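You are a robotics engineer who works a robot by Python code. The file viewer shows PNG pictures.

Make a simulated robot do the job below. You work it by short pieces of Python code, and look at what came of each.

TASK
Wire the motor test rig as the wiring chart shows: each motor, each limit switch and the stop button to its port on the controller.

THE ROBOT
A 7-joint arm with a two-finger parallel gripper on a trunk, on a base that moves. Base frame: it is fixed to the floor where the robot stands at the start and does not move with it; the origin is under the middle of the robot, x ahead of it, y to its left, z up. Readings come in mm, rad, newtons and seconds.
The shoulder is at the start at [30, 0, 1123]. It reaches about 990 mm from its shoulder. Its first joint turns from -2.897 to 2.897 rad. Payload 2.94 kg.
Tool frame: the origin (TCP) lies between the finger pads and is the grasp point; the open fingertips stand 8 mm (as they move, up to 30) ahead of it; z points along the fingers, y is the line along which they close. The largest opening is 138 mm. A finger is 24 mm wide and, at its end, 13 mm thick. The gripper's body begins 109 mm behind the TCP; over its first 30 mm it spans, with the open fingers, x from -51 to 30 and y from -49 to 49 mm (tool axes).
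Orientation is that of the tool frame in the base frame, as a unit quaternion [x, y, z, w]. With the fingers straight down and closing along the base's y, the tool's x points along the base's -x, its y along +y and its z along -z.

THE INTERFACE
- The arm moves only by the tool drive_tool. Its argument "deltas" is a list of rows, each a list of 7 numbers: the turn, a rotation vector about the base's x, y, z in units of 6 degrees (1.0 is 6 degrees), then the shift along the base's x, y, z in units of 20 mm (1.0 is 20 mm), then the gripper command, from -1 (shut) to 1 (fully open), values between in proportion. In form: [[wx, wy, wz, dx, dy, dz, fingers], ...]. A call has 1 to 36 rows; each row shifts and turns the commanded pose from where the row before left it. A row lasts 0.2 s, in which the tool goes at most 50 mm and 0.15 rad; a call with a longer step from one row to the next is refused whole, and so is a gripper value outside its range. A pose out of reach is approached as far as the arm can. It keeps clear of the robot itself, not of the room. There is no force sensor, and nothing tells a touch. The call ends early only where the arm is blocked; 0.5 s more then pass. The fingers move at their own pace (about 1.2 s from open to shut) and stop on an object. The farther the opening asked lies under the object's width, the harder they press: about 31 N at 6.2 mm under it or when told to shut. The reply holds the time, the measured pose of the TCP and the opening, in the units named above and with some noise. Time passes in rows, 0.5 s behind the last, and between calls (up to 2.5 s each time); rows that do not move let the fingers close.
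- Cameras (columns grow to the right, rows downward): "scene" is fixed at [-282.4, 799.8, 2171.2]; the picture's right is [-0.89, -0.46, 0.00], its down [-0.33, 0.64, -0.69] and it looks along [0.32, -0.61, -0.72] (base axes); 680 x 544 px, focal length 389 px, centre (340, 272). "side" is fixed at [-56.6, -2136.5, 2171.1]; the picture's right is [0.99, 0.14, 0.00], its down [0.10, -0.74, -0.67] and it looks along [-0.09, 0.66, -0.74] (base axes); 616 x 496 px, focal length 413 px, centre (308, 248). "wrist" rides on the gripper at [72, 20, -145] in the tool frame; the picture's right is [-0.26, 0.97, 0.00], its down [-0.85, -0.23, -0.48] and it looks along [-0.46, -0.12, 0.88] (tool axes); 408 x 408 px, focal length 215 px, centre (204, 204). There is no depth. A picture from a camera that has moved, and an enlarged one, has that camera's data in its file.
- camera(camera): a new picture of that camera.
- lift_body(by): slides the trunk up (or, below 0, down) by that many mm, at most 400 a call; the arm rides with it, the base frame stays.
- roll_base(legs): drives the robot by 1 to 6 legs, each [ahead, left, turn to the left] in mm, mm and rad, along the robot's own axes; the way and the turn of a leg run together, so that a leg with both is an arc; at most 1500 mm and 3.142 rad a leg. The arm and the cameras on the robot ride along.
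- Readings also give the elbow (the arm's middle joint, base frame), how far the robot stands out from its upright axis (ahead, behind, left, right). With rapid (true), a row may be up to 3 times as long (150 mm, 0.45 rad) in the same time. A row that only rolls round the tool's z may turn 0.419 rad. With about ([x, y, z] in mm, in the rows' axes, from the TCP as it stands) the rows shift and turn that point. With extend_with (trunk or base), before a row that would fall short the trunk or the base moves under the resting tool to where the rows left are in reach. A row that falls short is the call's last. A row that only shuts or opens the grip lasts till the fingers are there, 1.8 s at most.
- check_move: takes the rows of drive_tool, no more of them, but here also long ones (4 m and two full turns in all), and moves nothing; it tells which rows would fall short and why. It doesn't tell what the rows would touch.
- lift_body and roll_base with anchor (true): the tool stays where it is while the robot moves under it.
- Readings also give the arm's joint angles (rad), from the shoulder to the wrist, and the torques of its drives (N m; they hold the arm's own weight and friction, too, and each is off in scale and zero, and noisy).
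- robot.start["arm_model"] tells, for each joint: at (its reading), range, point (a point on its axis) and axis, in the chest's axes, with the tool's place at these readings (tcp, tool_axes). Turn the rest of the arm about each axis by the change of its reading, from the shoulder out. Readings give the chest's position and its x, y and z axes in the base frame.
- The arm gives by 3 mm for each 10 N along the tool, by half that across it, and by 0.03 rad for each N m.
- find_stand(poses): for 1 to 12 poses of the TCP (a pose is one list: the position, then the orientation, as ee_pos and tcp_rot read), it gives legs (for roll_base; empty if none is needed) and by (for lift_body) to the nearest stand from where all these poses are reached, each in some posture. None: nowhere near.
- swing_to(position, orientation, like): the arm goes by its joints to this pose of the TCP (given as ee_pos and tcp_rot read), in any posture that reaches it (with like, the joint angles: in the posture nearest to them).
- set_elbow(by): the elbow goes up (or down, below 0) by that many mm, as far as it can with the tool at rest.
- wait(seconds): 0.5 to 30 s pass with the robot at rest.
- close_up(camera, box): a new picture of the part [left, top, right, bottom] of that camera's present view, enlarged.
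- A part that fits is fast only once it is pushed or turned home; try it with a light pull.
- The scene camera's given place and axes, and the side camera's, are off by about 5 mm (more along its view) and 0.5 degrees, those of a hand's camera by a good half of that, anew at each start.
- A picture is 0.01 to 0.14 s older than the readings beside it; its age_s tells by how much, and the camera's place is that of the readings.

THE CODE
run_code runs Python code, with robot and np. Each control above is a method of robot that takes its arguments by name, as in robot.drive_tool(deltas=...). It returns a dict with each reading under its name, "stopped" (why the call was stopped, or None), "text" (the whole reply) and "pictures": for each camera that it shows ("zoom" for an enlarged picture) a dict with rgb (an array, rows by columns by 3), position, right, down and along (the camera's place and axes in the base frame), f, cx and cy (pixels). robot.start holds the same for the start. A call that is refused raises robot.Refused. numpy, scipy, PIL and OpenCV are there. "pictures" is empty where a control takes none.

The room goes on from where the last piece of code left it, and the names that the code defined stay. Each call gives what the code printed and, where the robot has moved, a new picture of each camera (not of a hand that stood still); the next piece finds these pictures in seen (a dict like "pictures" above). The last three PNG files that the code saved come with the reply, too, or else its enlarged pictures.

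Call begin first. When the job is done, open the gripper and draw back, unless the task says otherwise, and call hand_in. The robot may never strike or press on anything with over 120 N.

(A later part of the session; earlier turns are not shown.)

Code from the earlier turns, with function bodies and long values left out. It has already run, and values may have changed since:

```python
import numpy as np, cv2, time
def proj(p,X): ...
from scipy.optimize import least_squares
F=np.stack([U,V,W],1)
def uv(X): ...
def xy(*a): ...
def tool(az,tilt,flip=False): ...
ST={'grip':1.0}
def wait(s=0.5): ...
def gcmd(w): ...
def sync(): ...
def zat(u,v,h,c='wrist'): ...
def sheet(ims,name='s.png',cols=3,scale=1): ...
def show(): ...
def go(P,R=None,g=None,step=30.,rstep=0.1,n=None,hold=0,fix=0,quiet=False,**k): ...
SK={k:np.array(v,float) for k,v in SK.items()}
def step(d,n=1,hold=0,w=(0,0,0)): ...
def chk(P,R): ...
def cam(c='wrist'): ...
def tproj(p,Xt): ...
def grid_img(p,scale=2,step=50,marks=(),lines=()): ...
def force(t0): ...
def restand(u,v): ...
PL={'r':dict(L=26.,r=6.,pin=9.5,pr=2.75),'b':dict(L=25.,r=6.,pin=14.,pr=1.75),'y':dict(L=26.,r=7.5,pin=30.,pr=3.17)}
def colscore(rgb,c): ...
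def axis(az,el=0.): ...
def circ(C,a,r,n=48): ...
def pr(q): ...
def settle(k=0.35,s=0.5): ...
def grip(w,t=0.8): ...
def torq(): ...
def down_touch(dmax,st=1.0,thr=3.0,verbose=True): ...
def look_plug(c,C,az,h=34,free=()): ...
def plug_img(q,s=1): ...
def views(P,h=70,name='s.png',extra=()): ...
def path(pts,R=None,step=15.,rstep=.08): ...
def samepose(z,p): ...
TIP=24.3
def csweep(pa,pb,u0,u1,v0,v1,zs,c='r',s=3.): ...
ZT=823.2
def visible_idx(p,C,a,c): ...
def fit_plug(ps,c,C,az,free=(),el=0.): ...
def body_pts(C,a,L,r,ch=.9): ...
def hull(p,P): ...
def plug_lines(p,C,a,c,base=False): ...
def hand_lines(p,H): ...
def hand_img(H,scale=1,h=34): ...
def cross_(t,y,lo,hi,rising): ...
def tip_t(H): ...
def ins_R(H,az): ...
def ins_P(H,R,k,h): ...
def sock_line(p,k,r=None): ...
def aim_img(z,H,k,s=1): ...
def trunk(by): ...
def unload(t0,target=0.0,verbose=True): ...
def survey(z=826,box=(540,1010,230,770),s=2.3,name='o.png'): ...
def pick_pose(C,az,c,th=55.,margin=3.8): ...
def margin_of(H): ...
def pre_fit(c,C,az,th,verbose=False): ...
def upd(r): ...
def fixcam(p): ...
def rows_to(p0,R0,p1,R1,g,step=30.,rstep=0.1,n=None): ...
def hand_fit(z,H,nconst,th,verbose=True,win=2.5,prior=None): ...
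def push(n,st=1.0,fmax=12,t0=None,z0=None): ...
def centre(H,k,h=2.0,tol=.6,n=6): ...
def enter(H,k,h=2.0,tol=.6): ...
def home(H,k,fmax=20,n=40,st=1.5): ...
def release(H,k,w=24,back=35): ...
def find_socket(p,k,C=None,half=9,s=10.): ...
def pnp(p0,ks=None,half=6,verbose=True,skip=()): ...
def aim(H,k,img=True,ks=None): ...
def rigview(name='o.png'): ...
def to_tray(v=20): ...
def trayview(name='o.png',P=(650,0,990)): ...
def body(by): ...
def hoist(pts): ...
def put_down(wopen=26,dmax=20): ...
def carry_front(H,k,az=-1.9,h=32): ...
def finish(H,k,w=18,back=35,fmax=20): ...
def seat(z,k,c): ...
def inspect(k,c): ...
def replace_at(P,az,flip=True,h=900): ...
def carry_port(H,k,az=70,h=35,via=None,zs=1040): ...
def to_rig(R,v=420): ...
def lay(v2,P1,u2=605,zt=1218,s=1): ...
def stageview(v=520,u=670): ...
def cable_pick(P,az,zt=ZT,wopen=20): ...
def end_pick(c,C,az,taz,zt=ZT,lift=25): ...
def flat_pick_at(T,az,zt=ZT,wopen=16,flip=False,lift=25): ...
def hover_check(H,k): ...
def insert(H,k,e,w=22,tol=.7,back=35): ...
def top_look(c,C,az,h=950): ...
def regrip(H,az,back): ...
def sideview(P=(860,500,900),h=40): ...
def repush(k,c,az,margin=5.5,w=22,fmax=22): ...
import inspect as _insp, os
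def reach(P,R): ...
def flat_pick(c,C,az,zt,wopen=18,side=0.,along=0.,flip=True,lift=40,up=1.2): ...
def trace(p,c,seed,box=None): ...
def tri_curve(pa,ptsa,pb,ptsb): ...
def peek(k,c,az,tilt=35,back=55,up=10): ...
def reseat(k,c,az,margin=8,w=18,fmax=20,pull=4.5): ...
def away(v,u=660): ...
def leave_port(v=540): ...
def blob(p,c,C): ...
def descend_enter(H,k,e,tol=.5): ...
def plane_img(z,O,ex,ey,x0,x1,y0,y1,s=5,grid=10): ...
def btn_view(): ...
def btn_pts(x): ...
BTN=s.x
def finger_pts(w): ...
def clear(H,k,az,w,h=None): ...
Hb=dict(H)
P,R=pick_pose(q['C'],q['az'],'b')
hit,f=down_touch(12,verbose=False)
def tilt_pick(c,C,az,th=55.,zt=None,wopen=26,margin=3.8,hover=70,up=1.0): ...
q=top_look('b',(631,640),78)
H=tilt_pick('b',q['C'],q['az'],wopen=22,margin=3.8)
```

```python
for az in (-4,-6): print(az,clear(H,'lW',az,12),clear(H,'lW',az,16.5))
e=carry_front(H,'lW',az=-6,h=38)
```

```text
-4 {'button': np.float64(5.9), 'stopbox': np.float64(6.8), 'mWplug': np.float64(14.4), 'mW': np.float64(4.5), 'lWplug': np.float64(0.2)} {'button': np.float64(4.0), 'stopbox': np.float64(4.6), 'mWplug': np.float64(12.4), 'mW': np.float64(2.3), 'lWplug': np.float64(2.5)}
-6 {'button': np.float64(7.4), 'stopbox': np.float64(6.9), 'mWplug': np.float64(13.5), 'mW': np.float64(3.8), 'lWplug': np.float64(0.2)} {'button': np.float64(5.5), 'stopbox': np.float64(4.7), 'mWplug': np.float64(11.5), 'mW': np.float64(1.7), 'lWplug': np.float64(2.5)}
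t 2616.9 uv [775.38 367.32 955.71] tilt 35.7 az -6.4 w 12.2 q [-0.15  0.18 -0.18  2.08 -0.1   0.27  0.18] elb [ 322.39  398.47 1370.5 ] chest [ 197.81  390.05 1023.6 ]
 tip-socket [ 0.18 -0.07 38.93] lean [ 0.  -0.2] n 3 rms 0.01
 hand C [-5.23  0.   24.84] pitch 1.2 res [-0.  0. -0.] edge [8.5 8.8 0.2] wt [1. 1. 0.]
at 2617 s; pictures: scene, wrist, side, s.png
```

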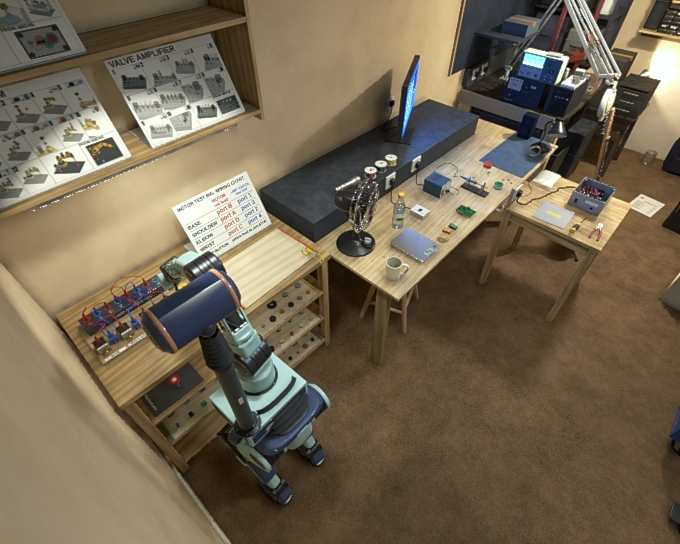

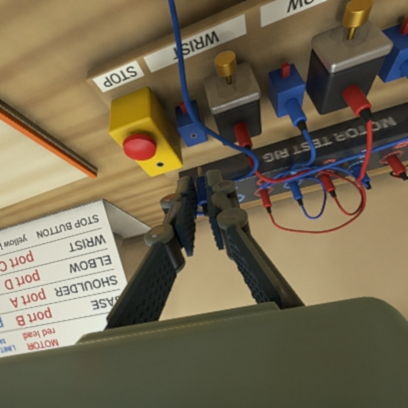

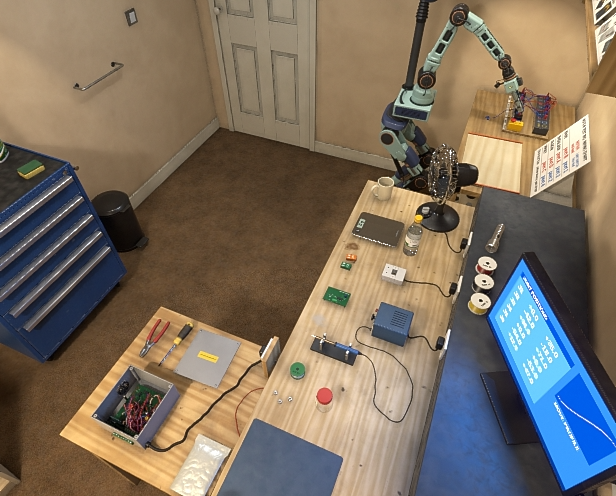

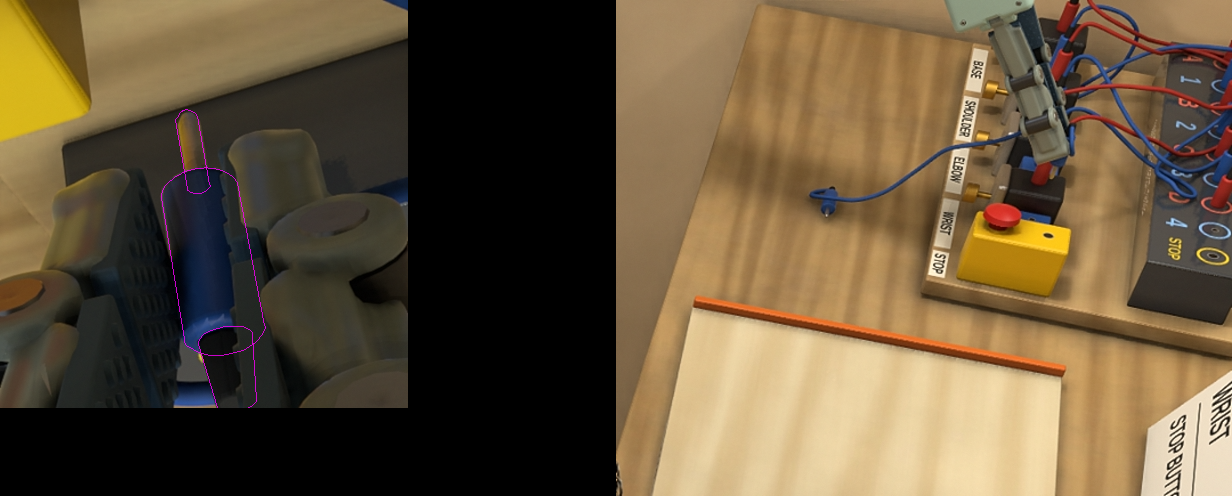

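```python
t0=torq();step(-e+[0,0,10],n=6);wait(1.);print(force(t0));e,a,z=aim(H,'lW');sheet([aim_img(z,H,'lW'),zat(190,160,70),sideview((770,365,890),22)],cols=2)
```

```text
[-1.65 -0.04  1.17]
 tip-socket [ 1.36 -0.93  9.4 ] lean [ 0.  -0.2] n 2 rms 0.01
at 2619 s; pictures: scene, wrist, side, s.png
```

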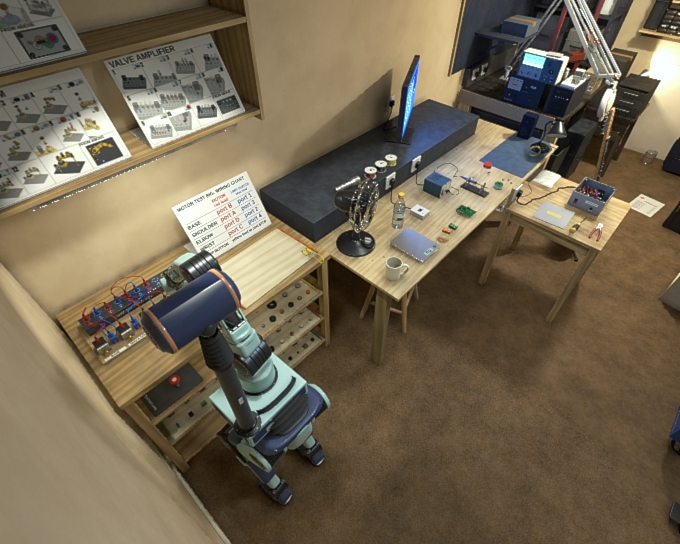

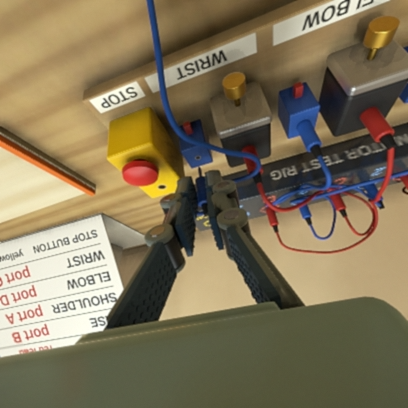

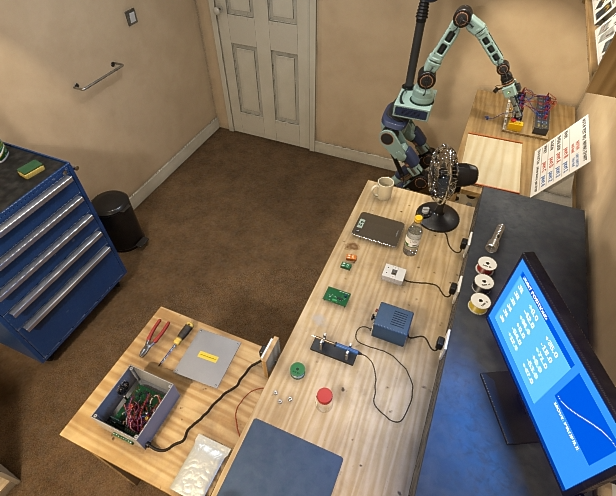

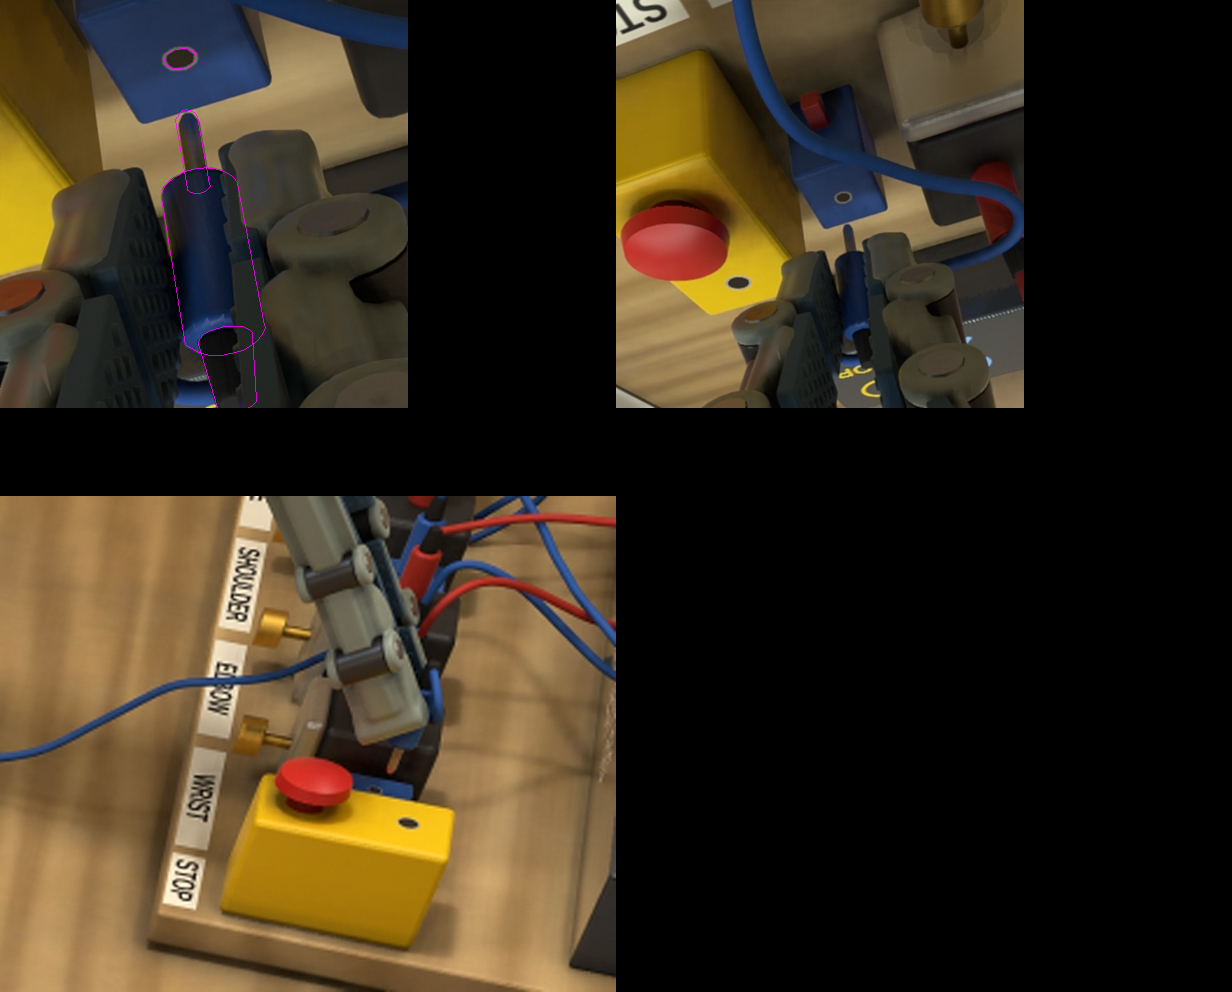

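```python
ok=insert(H,'lW',e,w=16.5,tol=.55,back=40);print(ok)
```

```text
tip-socket [ 0.32 -0.25  3.84] lean [ 0.1 -0.2] n 2 rms 0.00
 tip-socket [-0.08  0.28  2.38] lean [-0.1 -0.2] n 2 rms 0.01
  down/force 2.7/-0.4 3.6/-0.5 5.1/0.5 6.0/1.0 6.5/1.3 6.7/2.3 7.1/2.9 7.5/3.4 9.2/2.8 F [ 1.8   1.07 -2.75]
 tip-socket [ 0.31 -0.57 -6.04] lean [ 0.1 -0.4] n 0 rms 0.00
  down/force 10.9/2.6 11.3/4.0 12.5/5.3 11.5/6.5 11.7/7.2 13.6/10.2 16.7/8.4 17.9/8.8 18.0/10.8 18.0/12.7 18.1/14.4 18.2/17.4 18.2/19.9 18.3/21.7 F [  4.01   0.55 -21.69]
 tip-socket [  1.11  -0.71 -13.66] lean [ 1.3 -0.3] n 0 rms 0.00
  F [-0.05 -0.54  2.93] meas [776.41 367.78 902.51]
 tip-socket [  1.51   0.25 -13.83] lean [ 0.  -0.2] n 0 rms 0.00
 seat gap (edge strength) lW [(0.57, 1.9), (0.79, 11.5)] n 0 rms 0.00
True
at 2653 s; pictures: scene, wrist, side, s.png
```

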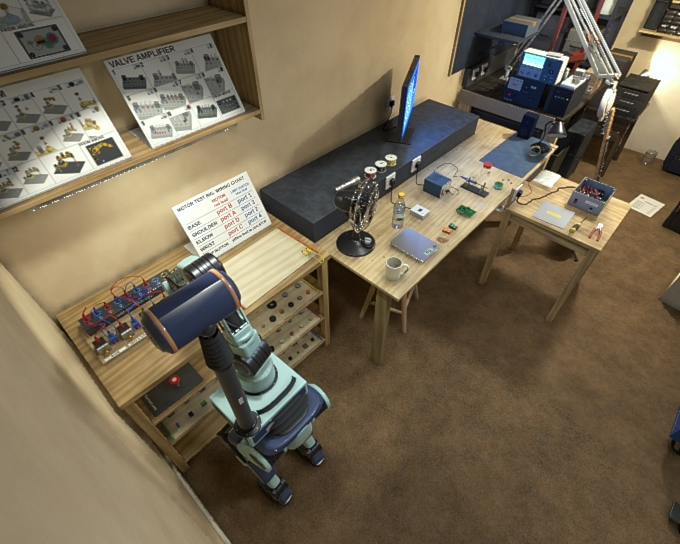

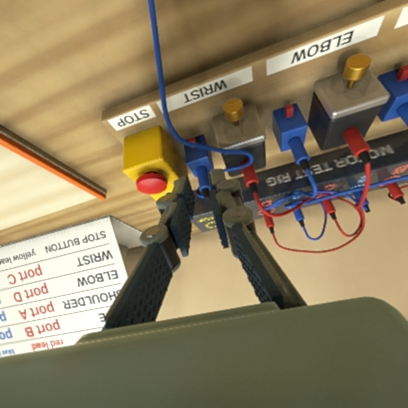

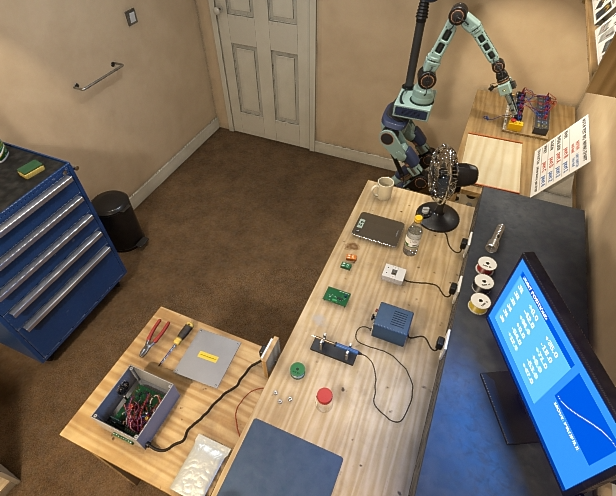

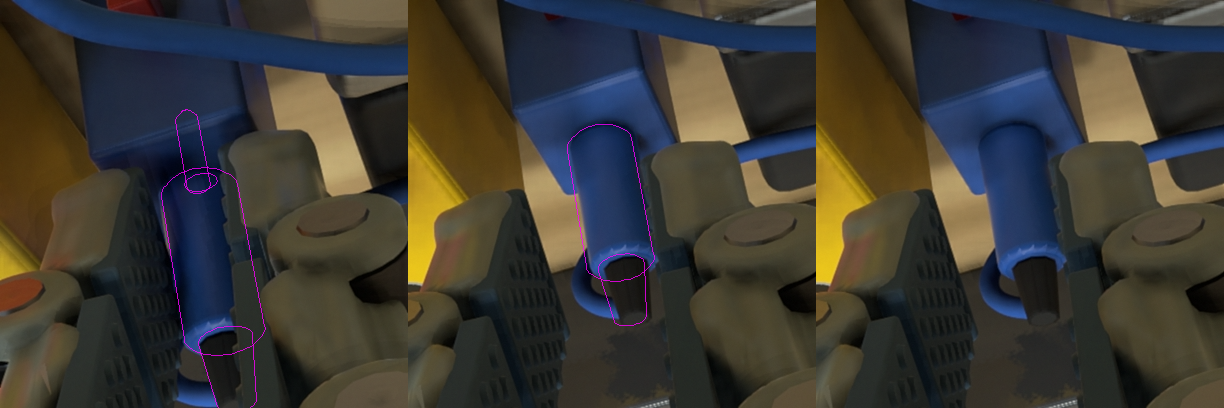

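```python
p=away(450);z=zat(*proj(p,xy(645,405,830)),34);sheet([z,sideview((700,380,860),30)])
```

```text
at 2659 s; pictures: scene, wrist, side, o.png, s.png
```

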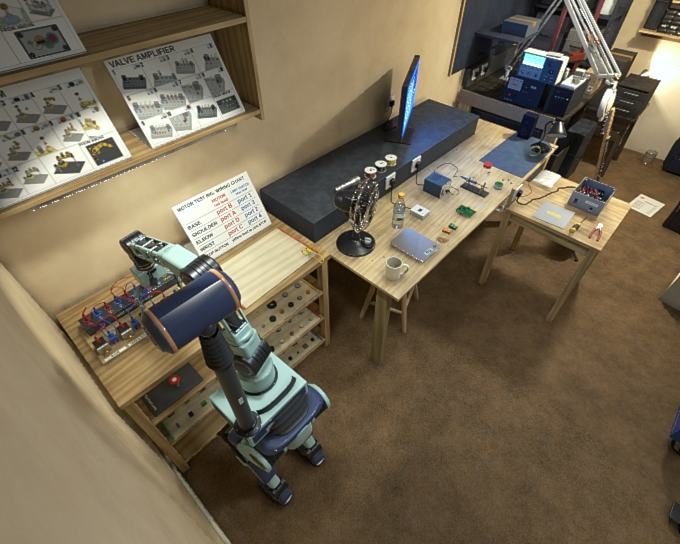

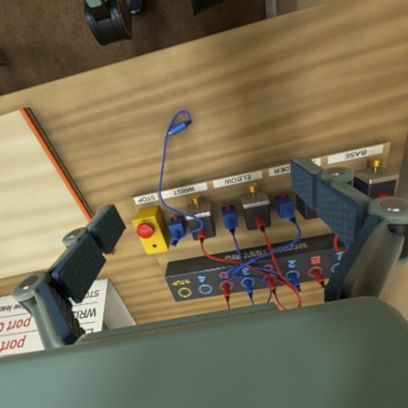

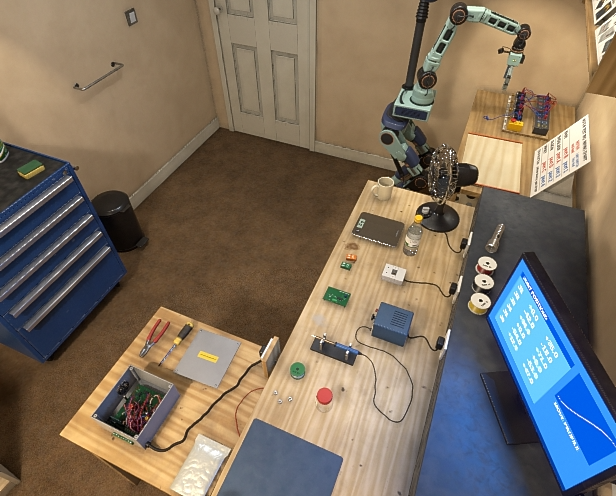

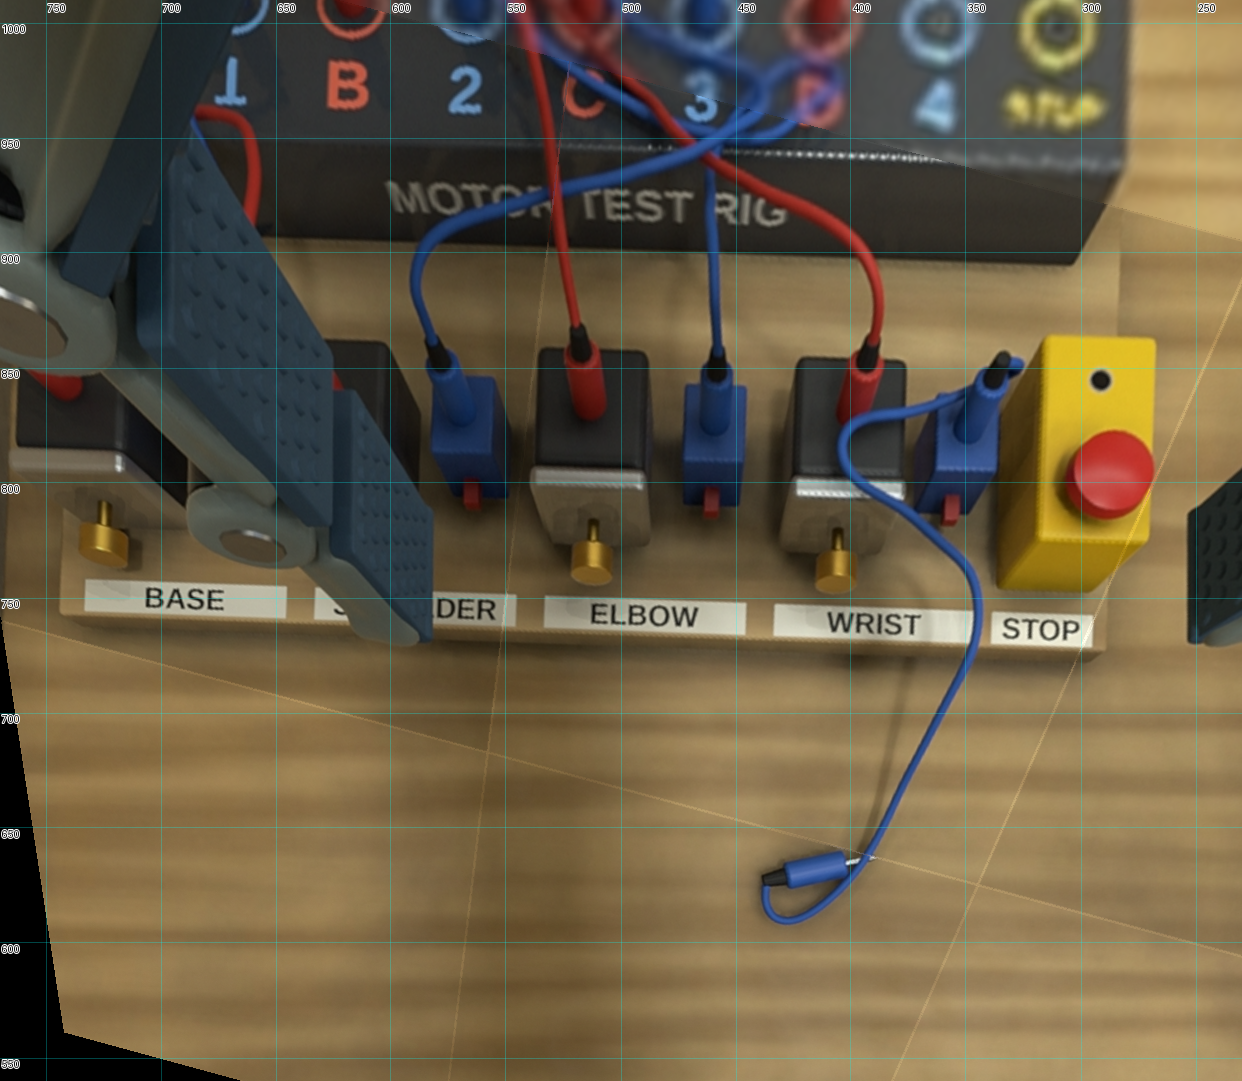

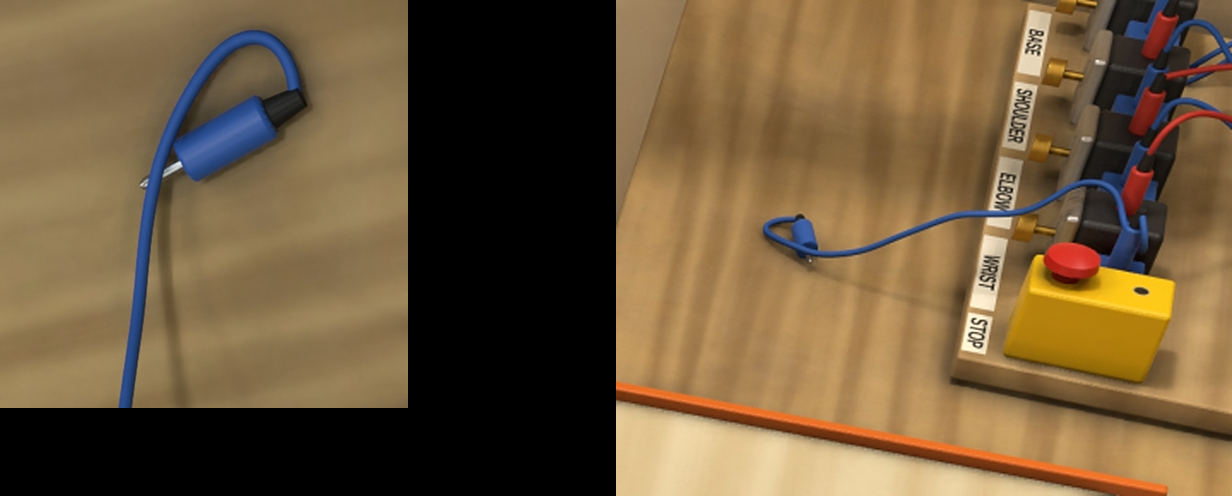

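```python
go((660,390,980),tool(-25,0),g=gcmd(24),quiet=True)
w=cable_pick((662,381),-25,wopen=24)
if 1<w<5:
    step((0,0,4),n=1);zc=uv(ST['pc'])[2];path([(655,340,zc),(650,275,zc)],step=7);wait(.5);os.replace('s.png','s0.png')
    p=cam();sheet([zat(*proj(p,xy(630,350,830)),90),sideview((680,340,850),30)])
```

```text
hit True [661.54 381.37 848.8 ] width 1.3
at 2676 s; pictures: scene, wrist, side, s0.png, s.png
```

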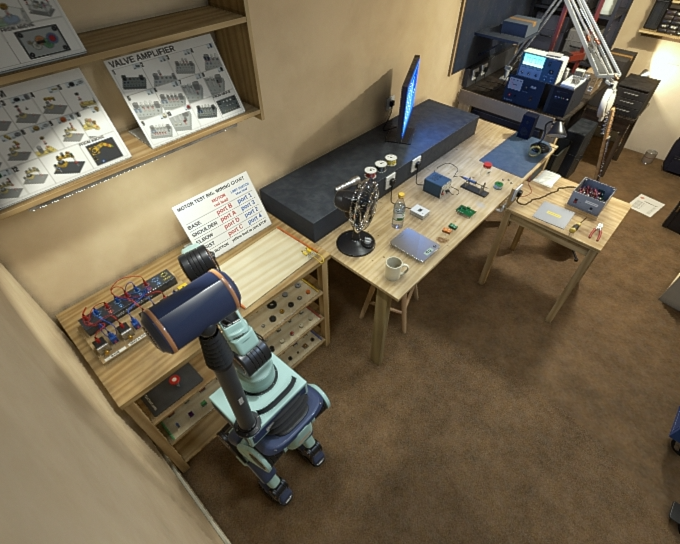

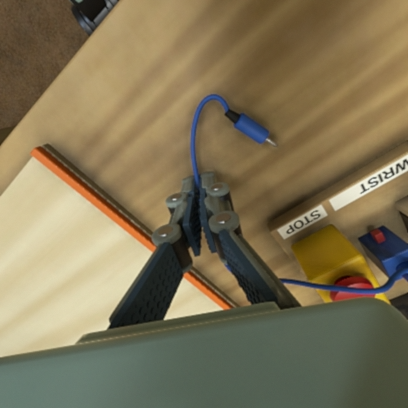

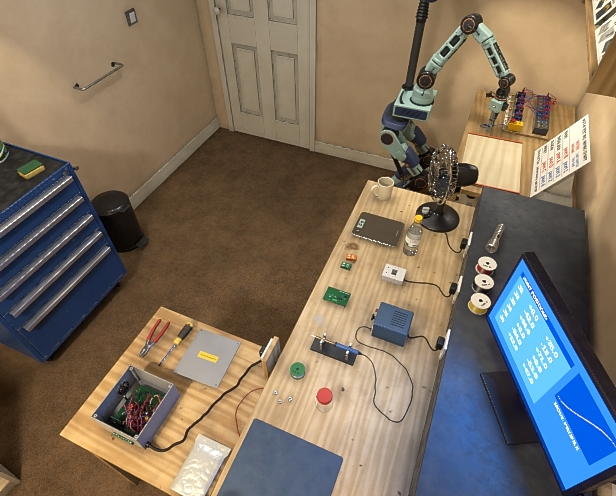

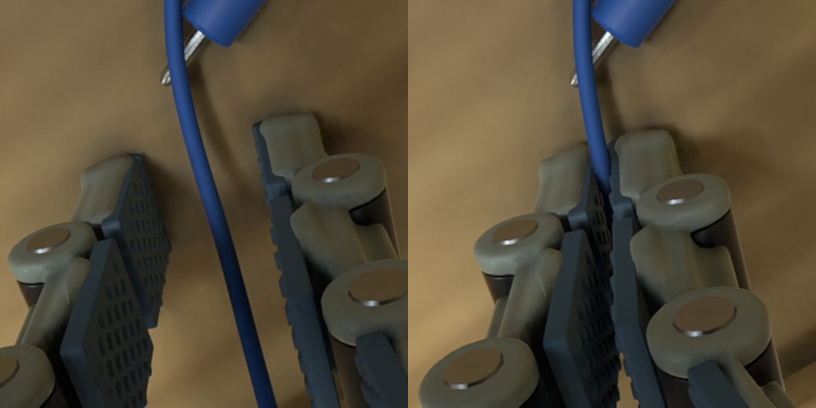

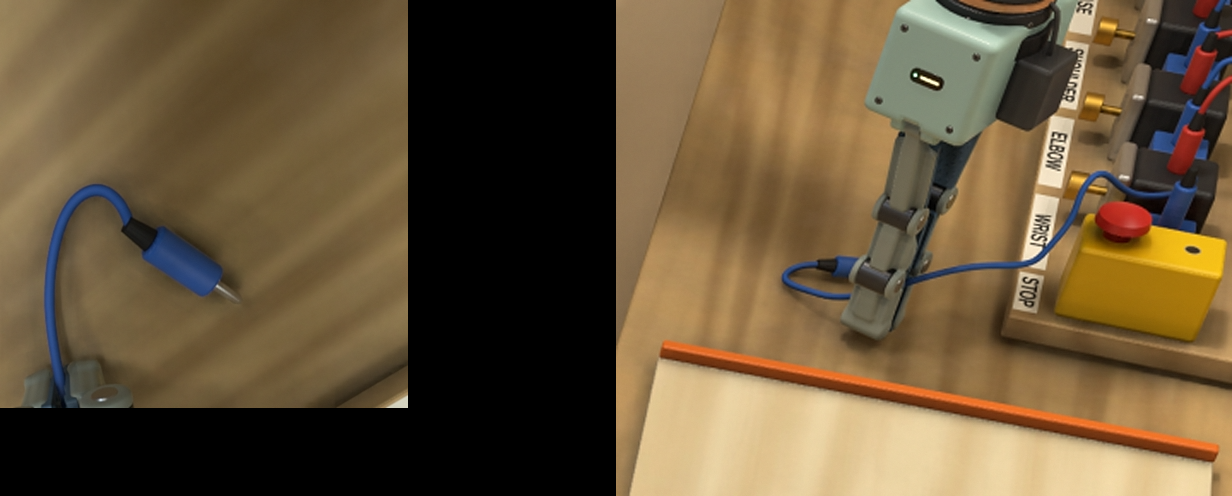

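```python
step((0,0,-2));grip(20,.8);step((0,0,110),n=6);sync();p=stageview(400,660);p=survey(828,(540,860,210,520),3.2)
```

```text
at 2682 s; pictures: scene, wrist, side, o.png
```

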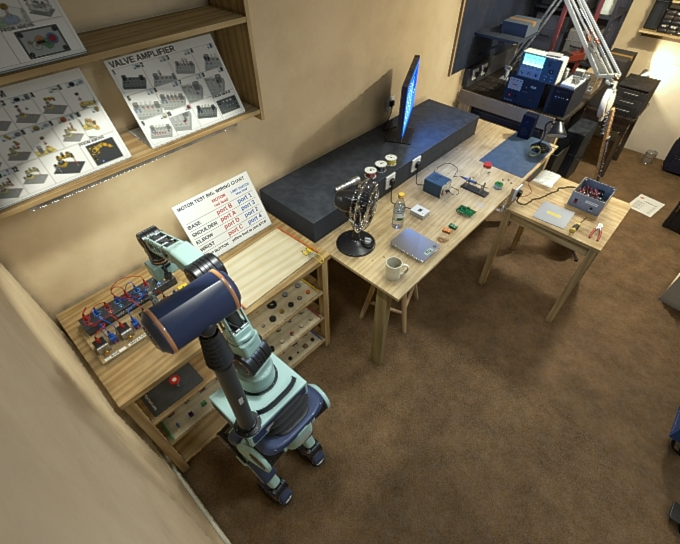

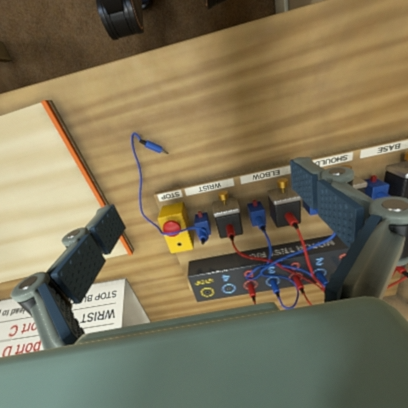

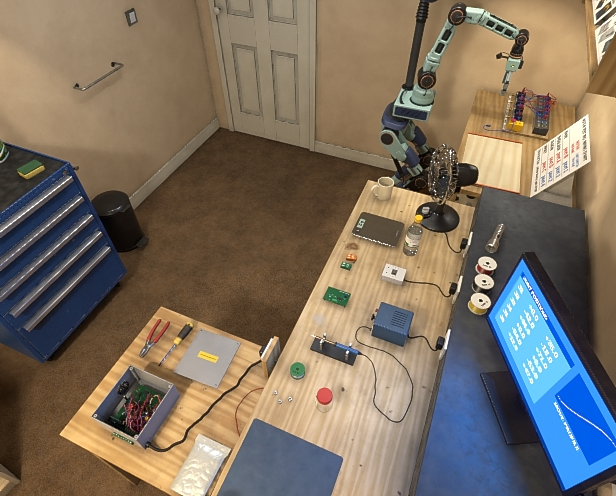

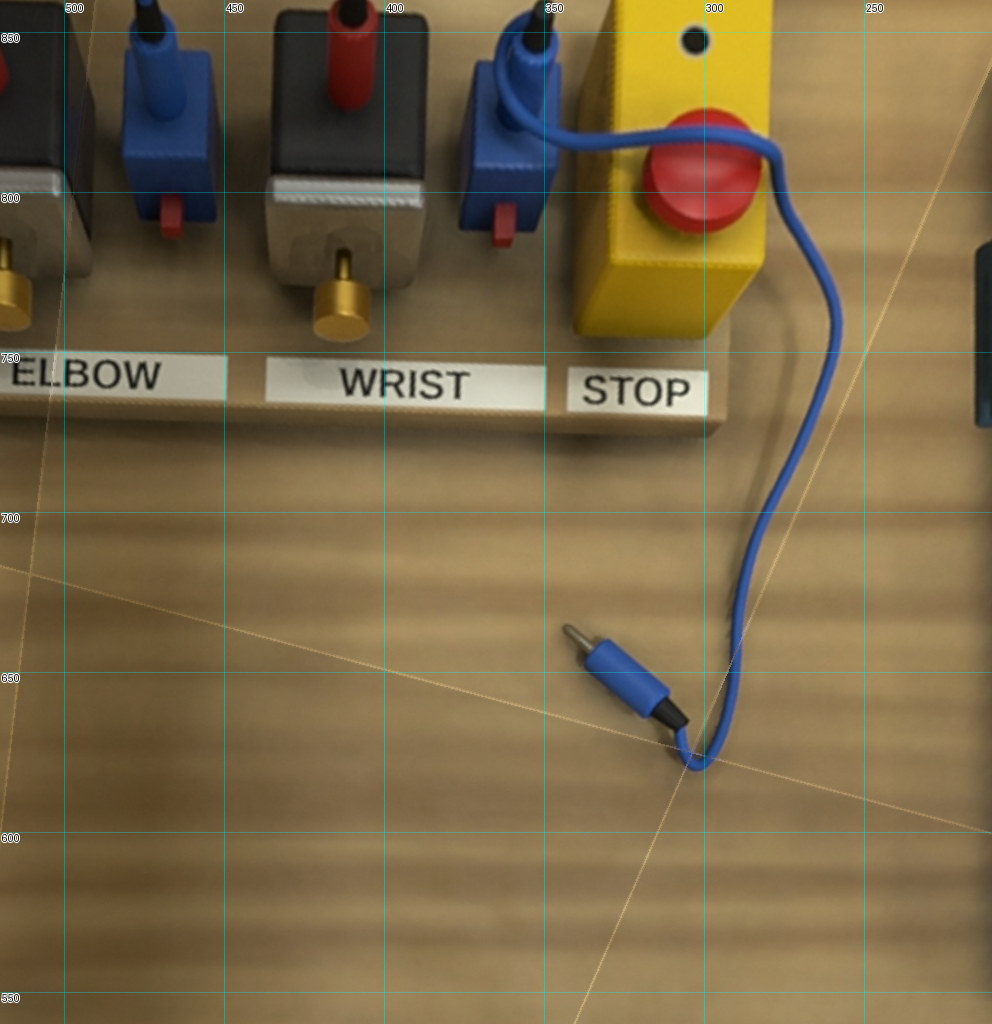

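```python
go((650,340,1020),tool(-70,0),g=gcmd(60),quiet=True)
q=top_look('b',(648,324),49);show()
P,R=pick_pose(q['C'],q['az'],'b');r=chk(P+[0,0,70],R);print(r['text'][:400]);r=chk(P,R);print(r['text'][:400])
```

```text
{'u': 644.57, 'v': 323.83, 'z': 829.2, 'az': 42.81, 'el': 0.0, 'L': 26.0, 'r': 5.8, 'rms': 0.15}
t 2689.2 uv [647.74 326.23 950.5 ] tilt 0.2 az 76.4 w 59.5 q [-0.3   0.23 -0.52  1.9   0.13  1.05  2.01] elb [ 337.29  405.34 1368.1 ] chest [ 197.96  388.14 1022.3 ]
every row is in reach
every row is in reach
at 2689 s; pictures: scene, wrist, side, 6576_zoom.png
```

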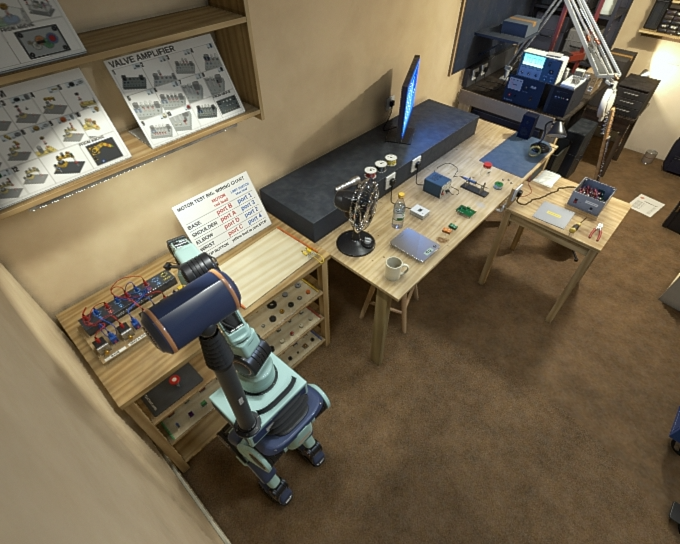

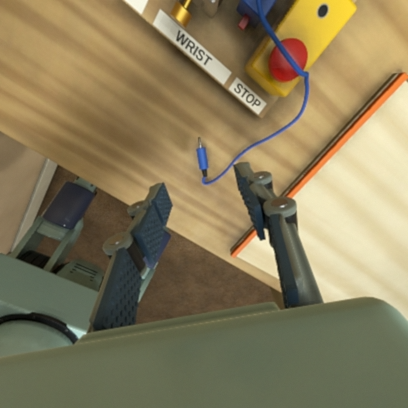

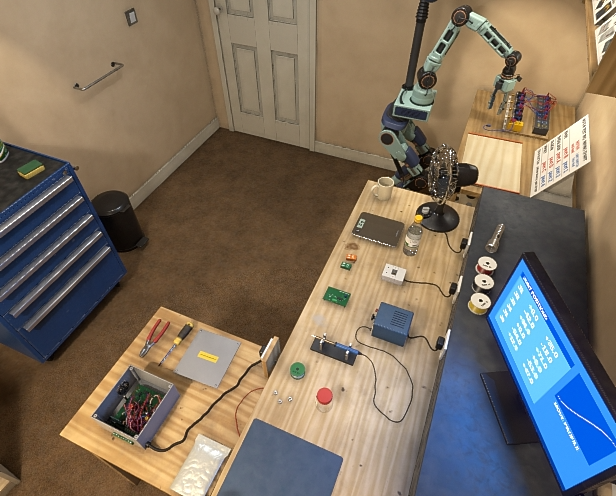

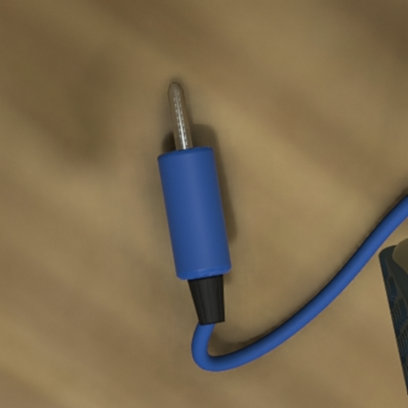

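```python
H=tilt_pick('b',q['C'],q['az'],wopen=22,margin=4.2);show()
```

```text
hover: daz 1.2 shift [ 3.81  4.8  -0.02] rms 2.51
 down: hit True z 849.1 (plan 847.2) along 0.8 side -0.0 pitch -1.1
 width 12.3 n by touch -17.7 by pose -20.0
 hand C [-5.18  0.   27.06] pitch 5.5 res [-0.04  0.03 -0.  ] edge [3.2 6.2 1.6] wt [0.81 1.   0.  ]
 margin 4.0
t 2705.5 uv [637.32 318.15 875.34] tilt 55.1 az 42.6 w 12.3 q [ 0.3   0.44 -0.49  2.37  1.47  1.17  0.43] elb [ 392.5   322.75 1338.7 ] chest [ 197.96  388.14 1022.3 ]
at 2706 s; pictures: scene, wrist, side, s.png
```

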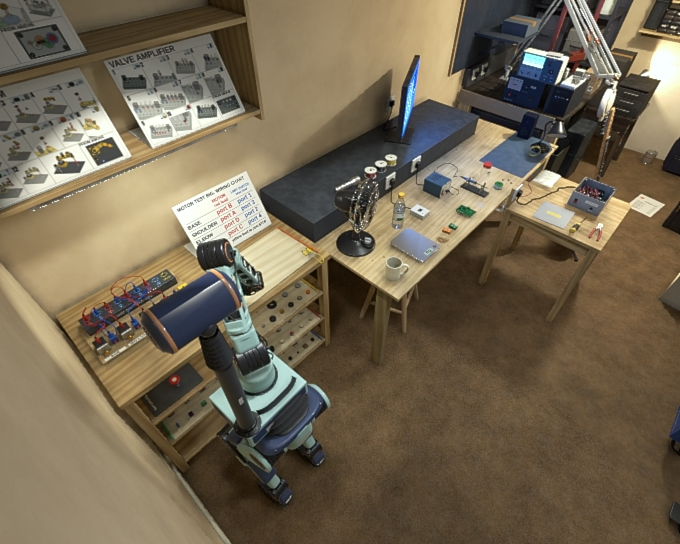

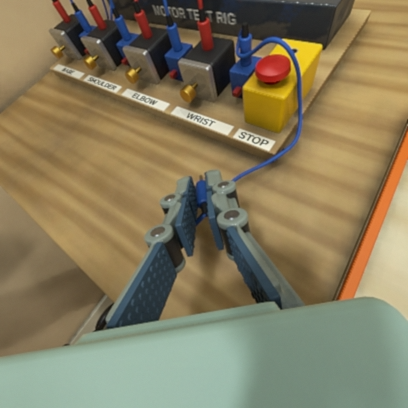

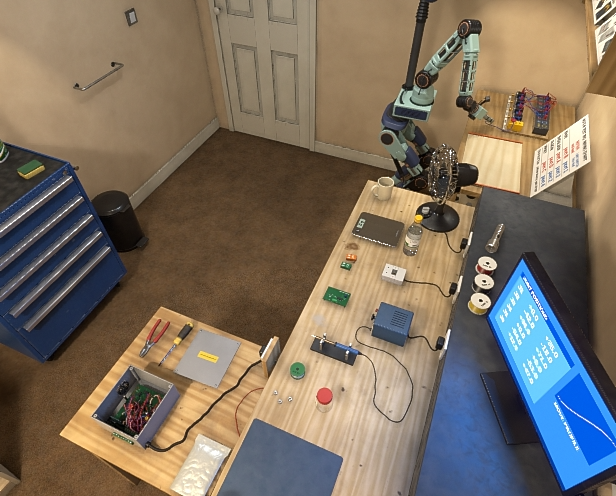

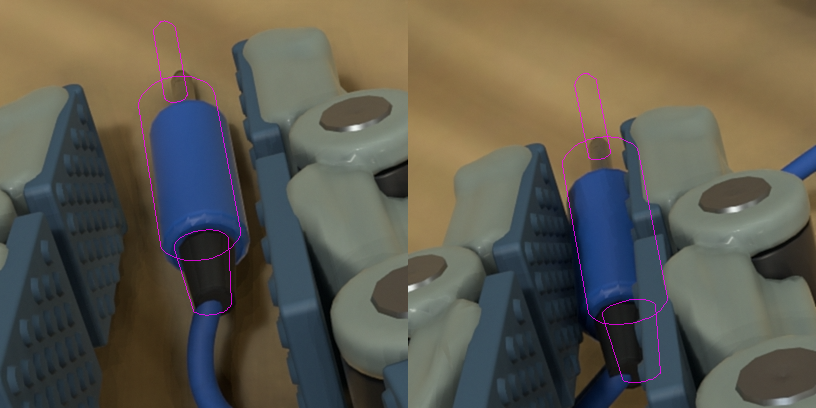

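```python
t_=np.radians(55);a0=np.array([np.cos(t_),0,np.sin(t_)]);nn=np.array([np.sin(t_),0,-np.cos(t_)])
z,_=hand_img(H);ims=[]
for n in (-18,-16.5,-15):
    pt=np.radians(-18);H0=dict(H);H0['a']=a0*np.cos(pt)+nn*np.sin(pt);H0['C']=a0*(H['C']@a0-6)+nn*n
    H1=hand_fit(z,H0,n,55.,win=3.);print(margin_of(H1));ims.append(grid_img(z,1,0,lines=hand_lines(z,H1)))
    if n==-16.5: Hn=H1
sheet(ims+[z])
```

```text
hand C [-6.6   0.   21.96] pitch -15.5 res [-0.01  0.01  0.  ] edge [12.9  6.7  4.6] wt [1 1 0]
4.595140404557984
 hand C [-5.88  0.   20.37] pitch -16.2 res [-0.01  0.01  0.  ] edge [13.   6.8  6.4] wt [1 1 0]
3.506889477670633
 hand C [-5.18  0.   18.76] pitch -16.7 res [-0.  0.  0.] edge [13.2  6.9  7.8] wt [1 1 0]
2.350678947387749
at 2706 s; pictures: s.png
```

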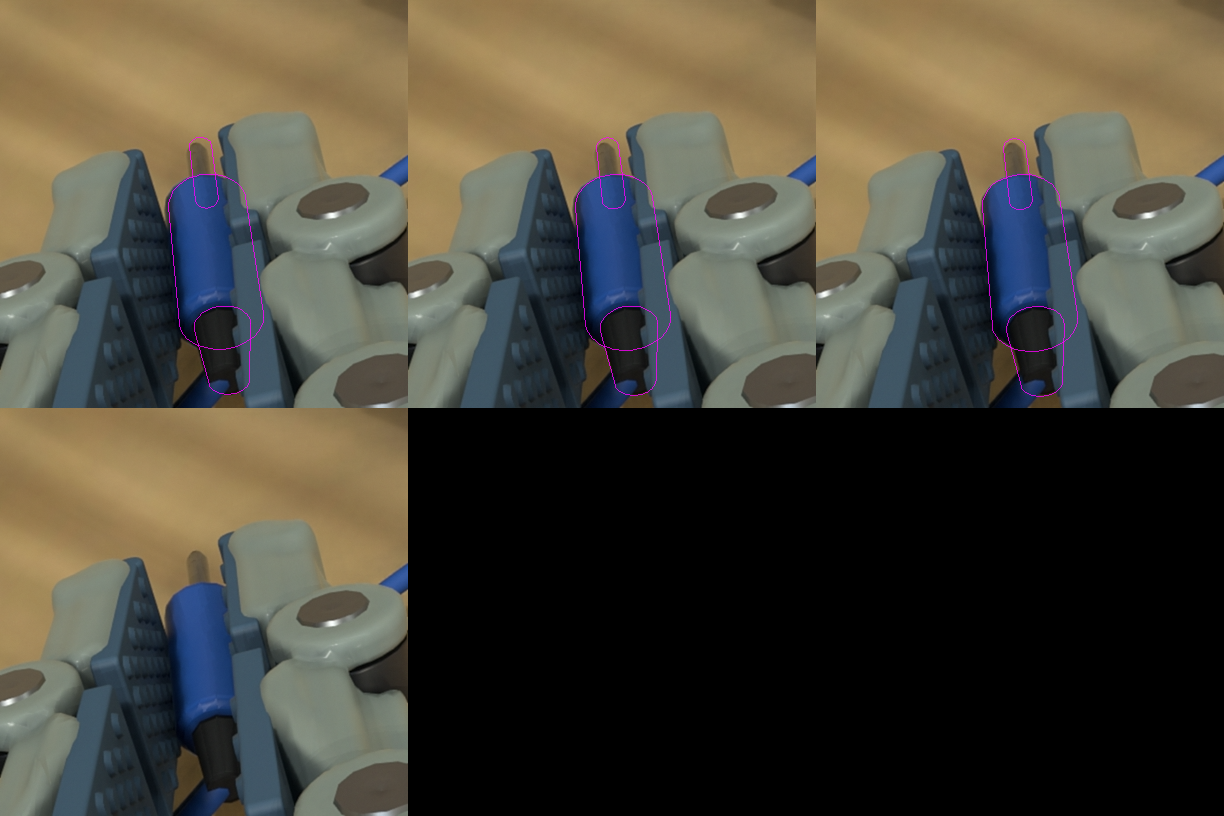

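```python
def refit(z,n,tip_px,p0):
    H0=hand_fit(z,p0,n,55.,False,win=3.);d=PL['b'];L=d['L']
    e=tproj(z,H0['C']+H0['a']*10)-tproj(z,H0['C']);e/=np.linalg.norm(e);S=lambda P:(tproj(z,P)@e).max()
    def edges(C,a): return np.array([S(body_pts(C,a,L,d['r'])),S(circ(C-a*L/2,a,3.9)),S(np.vstack([circ(C+a*(L/2+d['pin']-d['pr']*.66),a,d['pr']),circ(C+a*(L/2+d['pin']),a,d['pr']*.5)]))])
    o=edges(H0['C'],H0['a']);o[2]=np.array(tip_px)@e
    mk=lambda x:(a0*x[0]+nn*n+np.array([0,H0['C'][1],0]),a0*np.cos(x[1])+nn*np.sin(x[1]))
    s=least_squares(lambda x:edges(*mk(x))-o,[H0['C']@a0,np.arcsin(H0['a']@nn)]);H0['C'],H0['a']=mk(s.x);print('pitch',np.degrees(s.x[1]),s.fun,margin_of(H0));return H0
H=refit(z,-16.5,(196,141.5),Hn);H['C'][1]=-.25;ZH=z
i0=grid_img(z,1,0,lines=hand_lines(z,H))
path([(645,322,940),(665,335,1030)],step=12);wait(.5);i1=sideview((720,340,920),40)
R=ins_R(H,55);T=ins_P(H,R,'4',45);Rm=ins_R(H,0)
print(chk((740,430,1100),Rm)['text'][:200]);sheet([i0,i1])
```

```text
pitch -17.0108669071877 [-1.25  0.52  0.71] 3.619381143980849
every row is in reach
at 2710 s; pictures: scene, wrist, side, s.png
```

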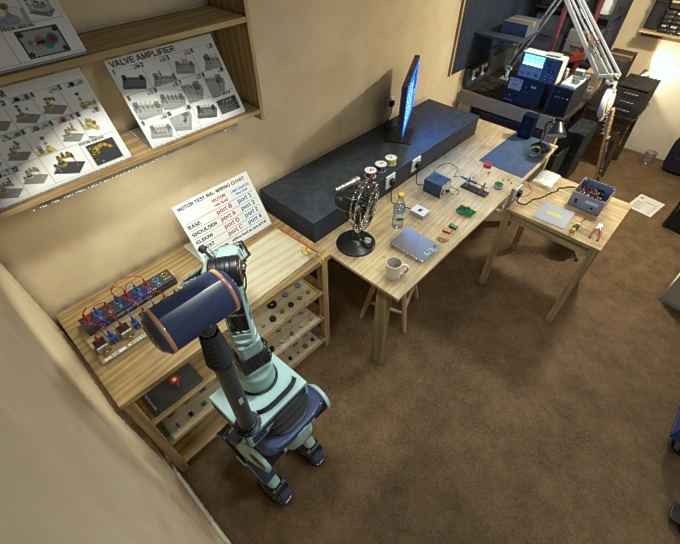

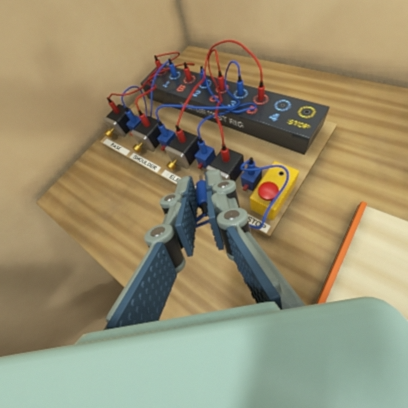

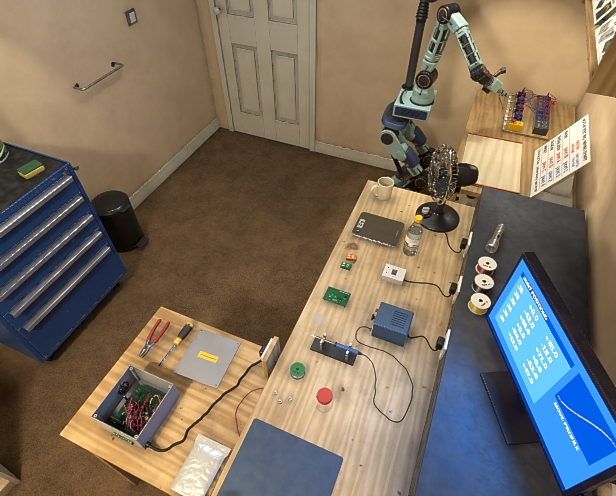

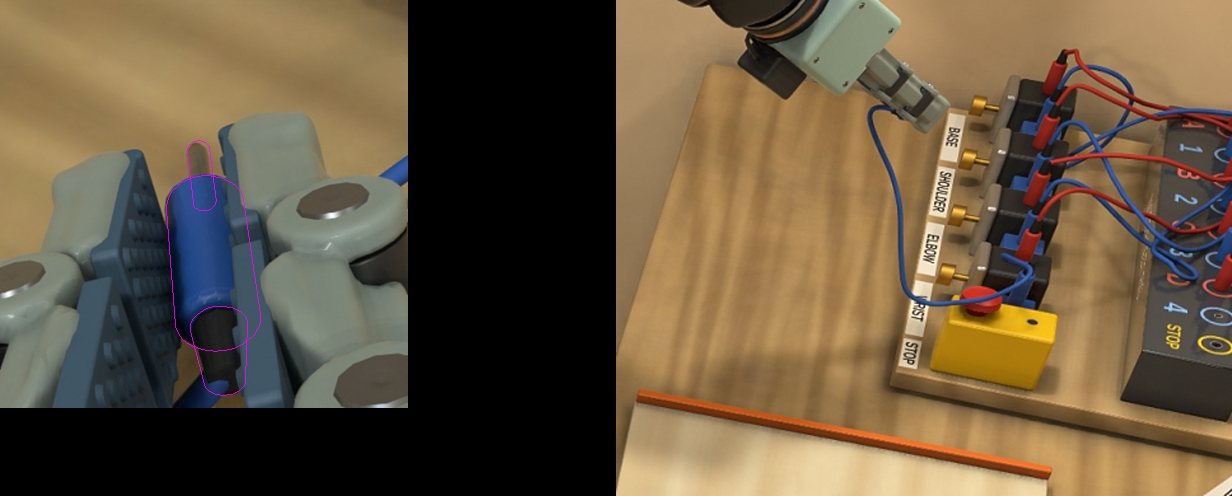

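```python
t0=torq();path([(700,340,1150)],step=12);wait(.8);i1=sideview((740,340,980),45);p=cam();i2=zat(*proj(p,xy(770,325,920)),45);sheet([i1,i2])
```

```text
at 2713 s; pictures: scene, wrist, side, s.png
```

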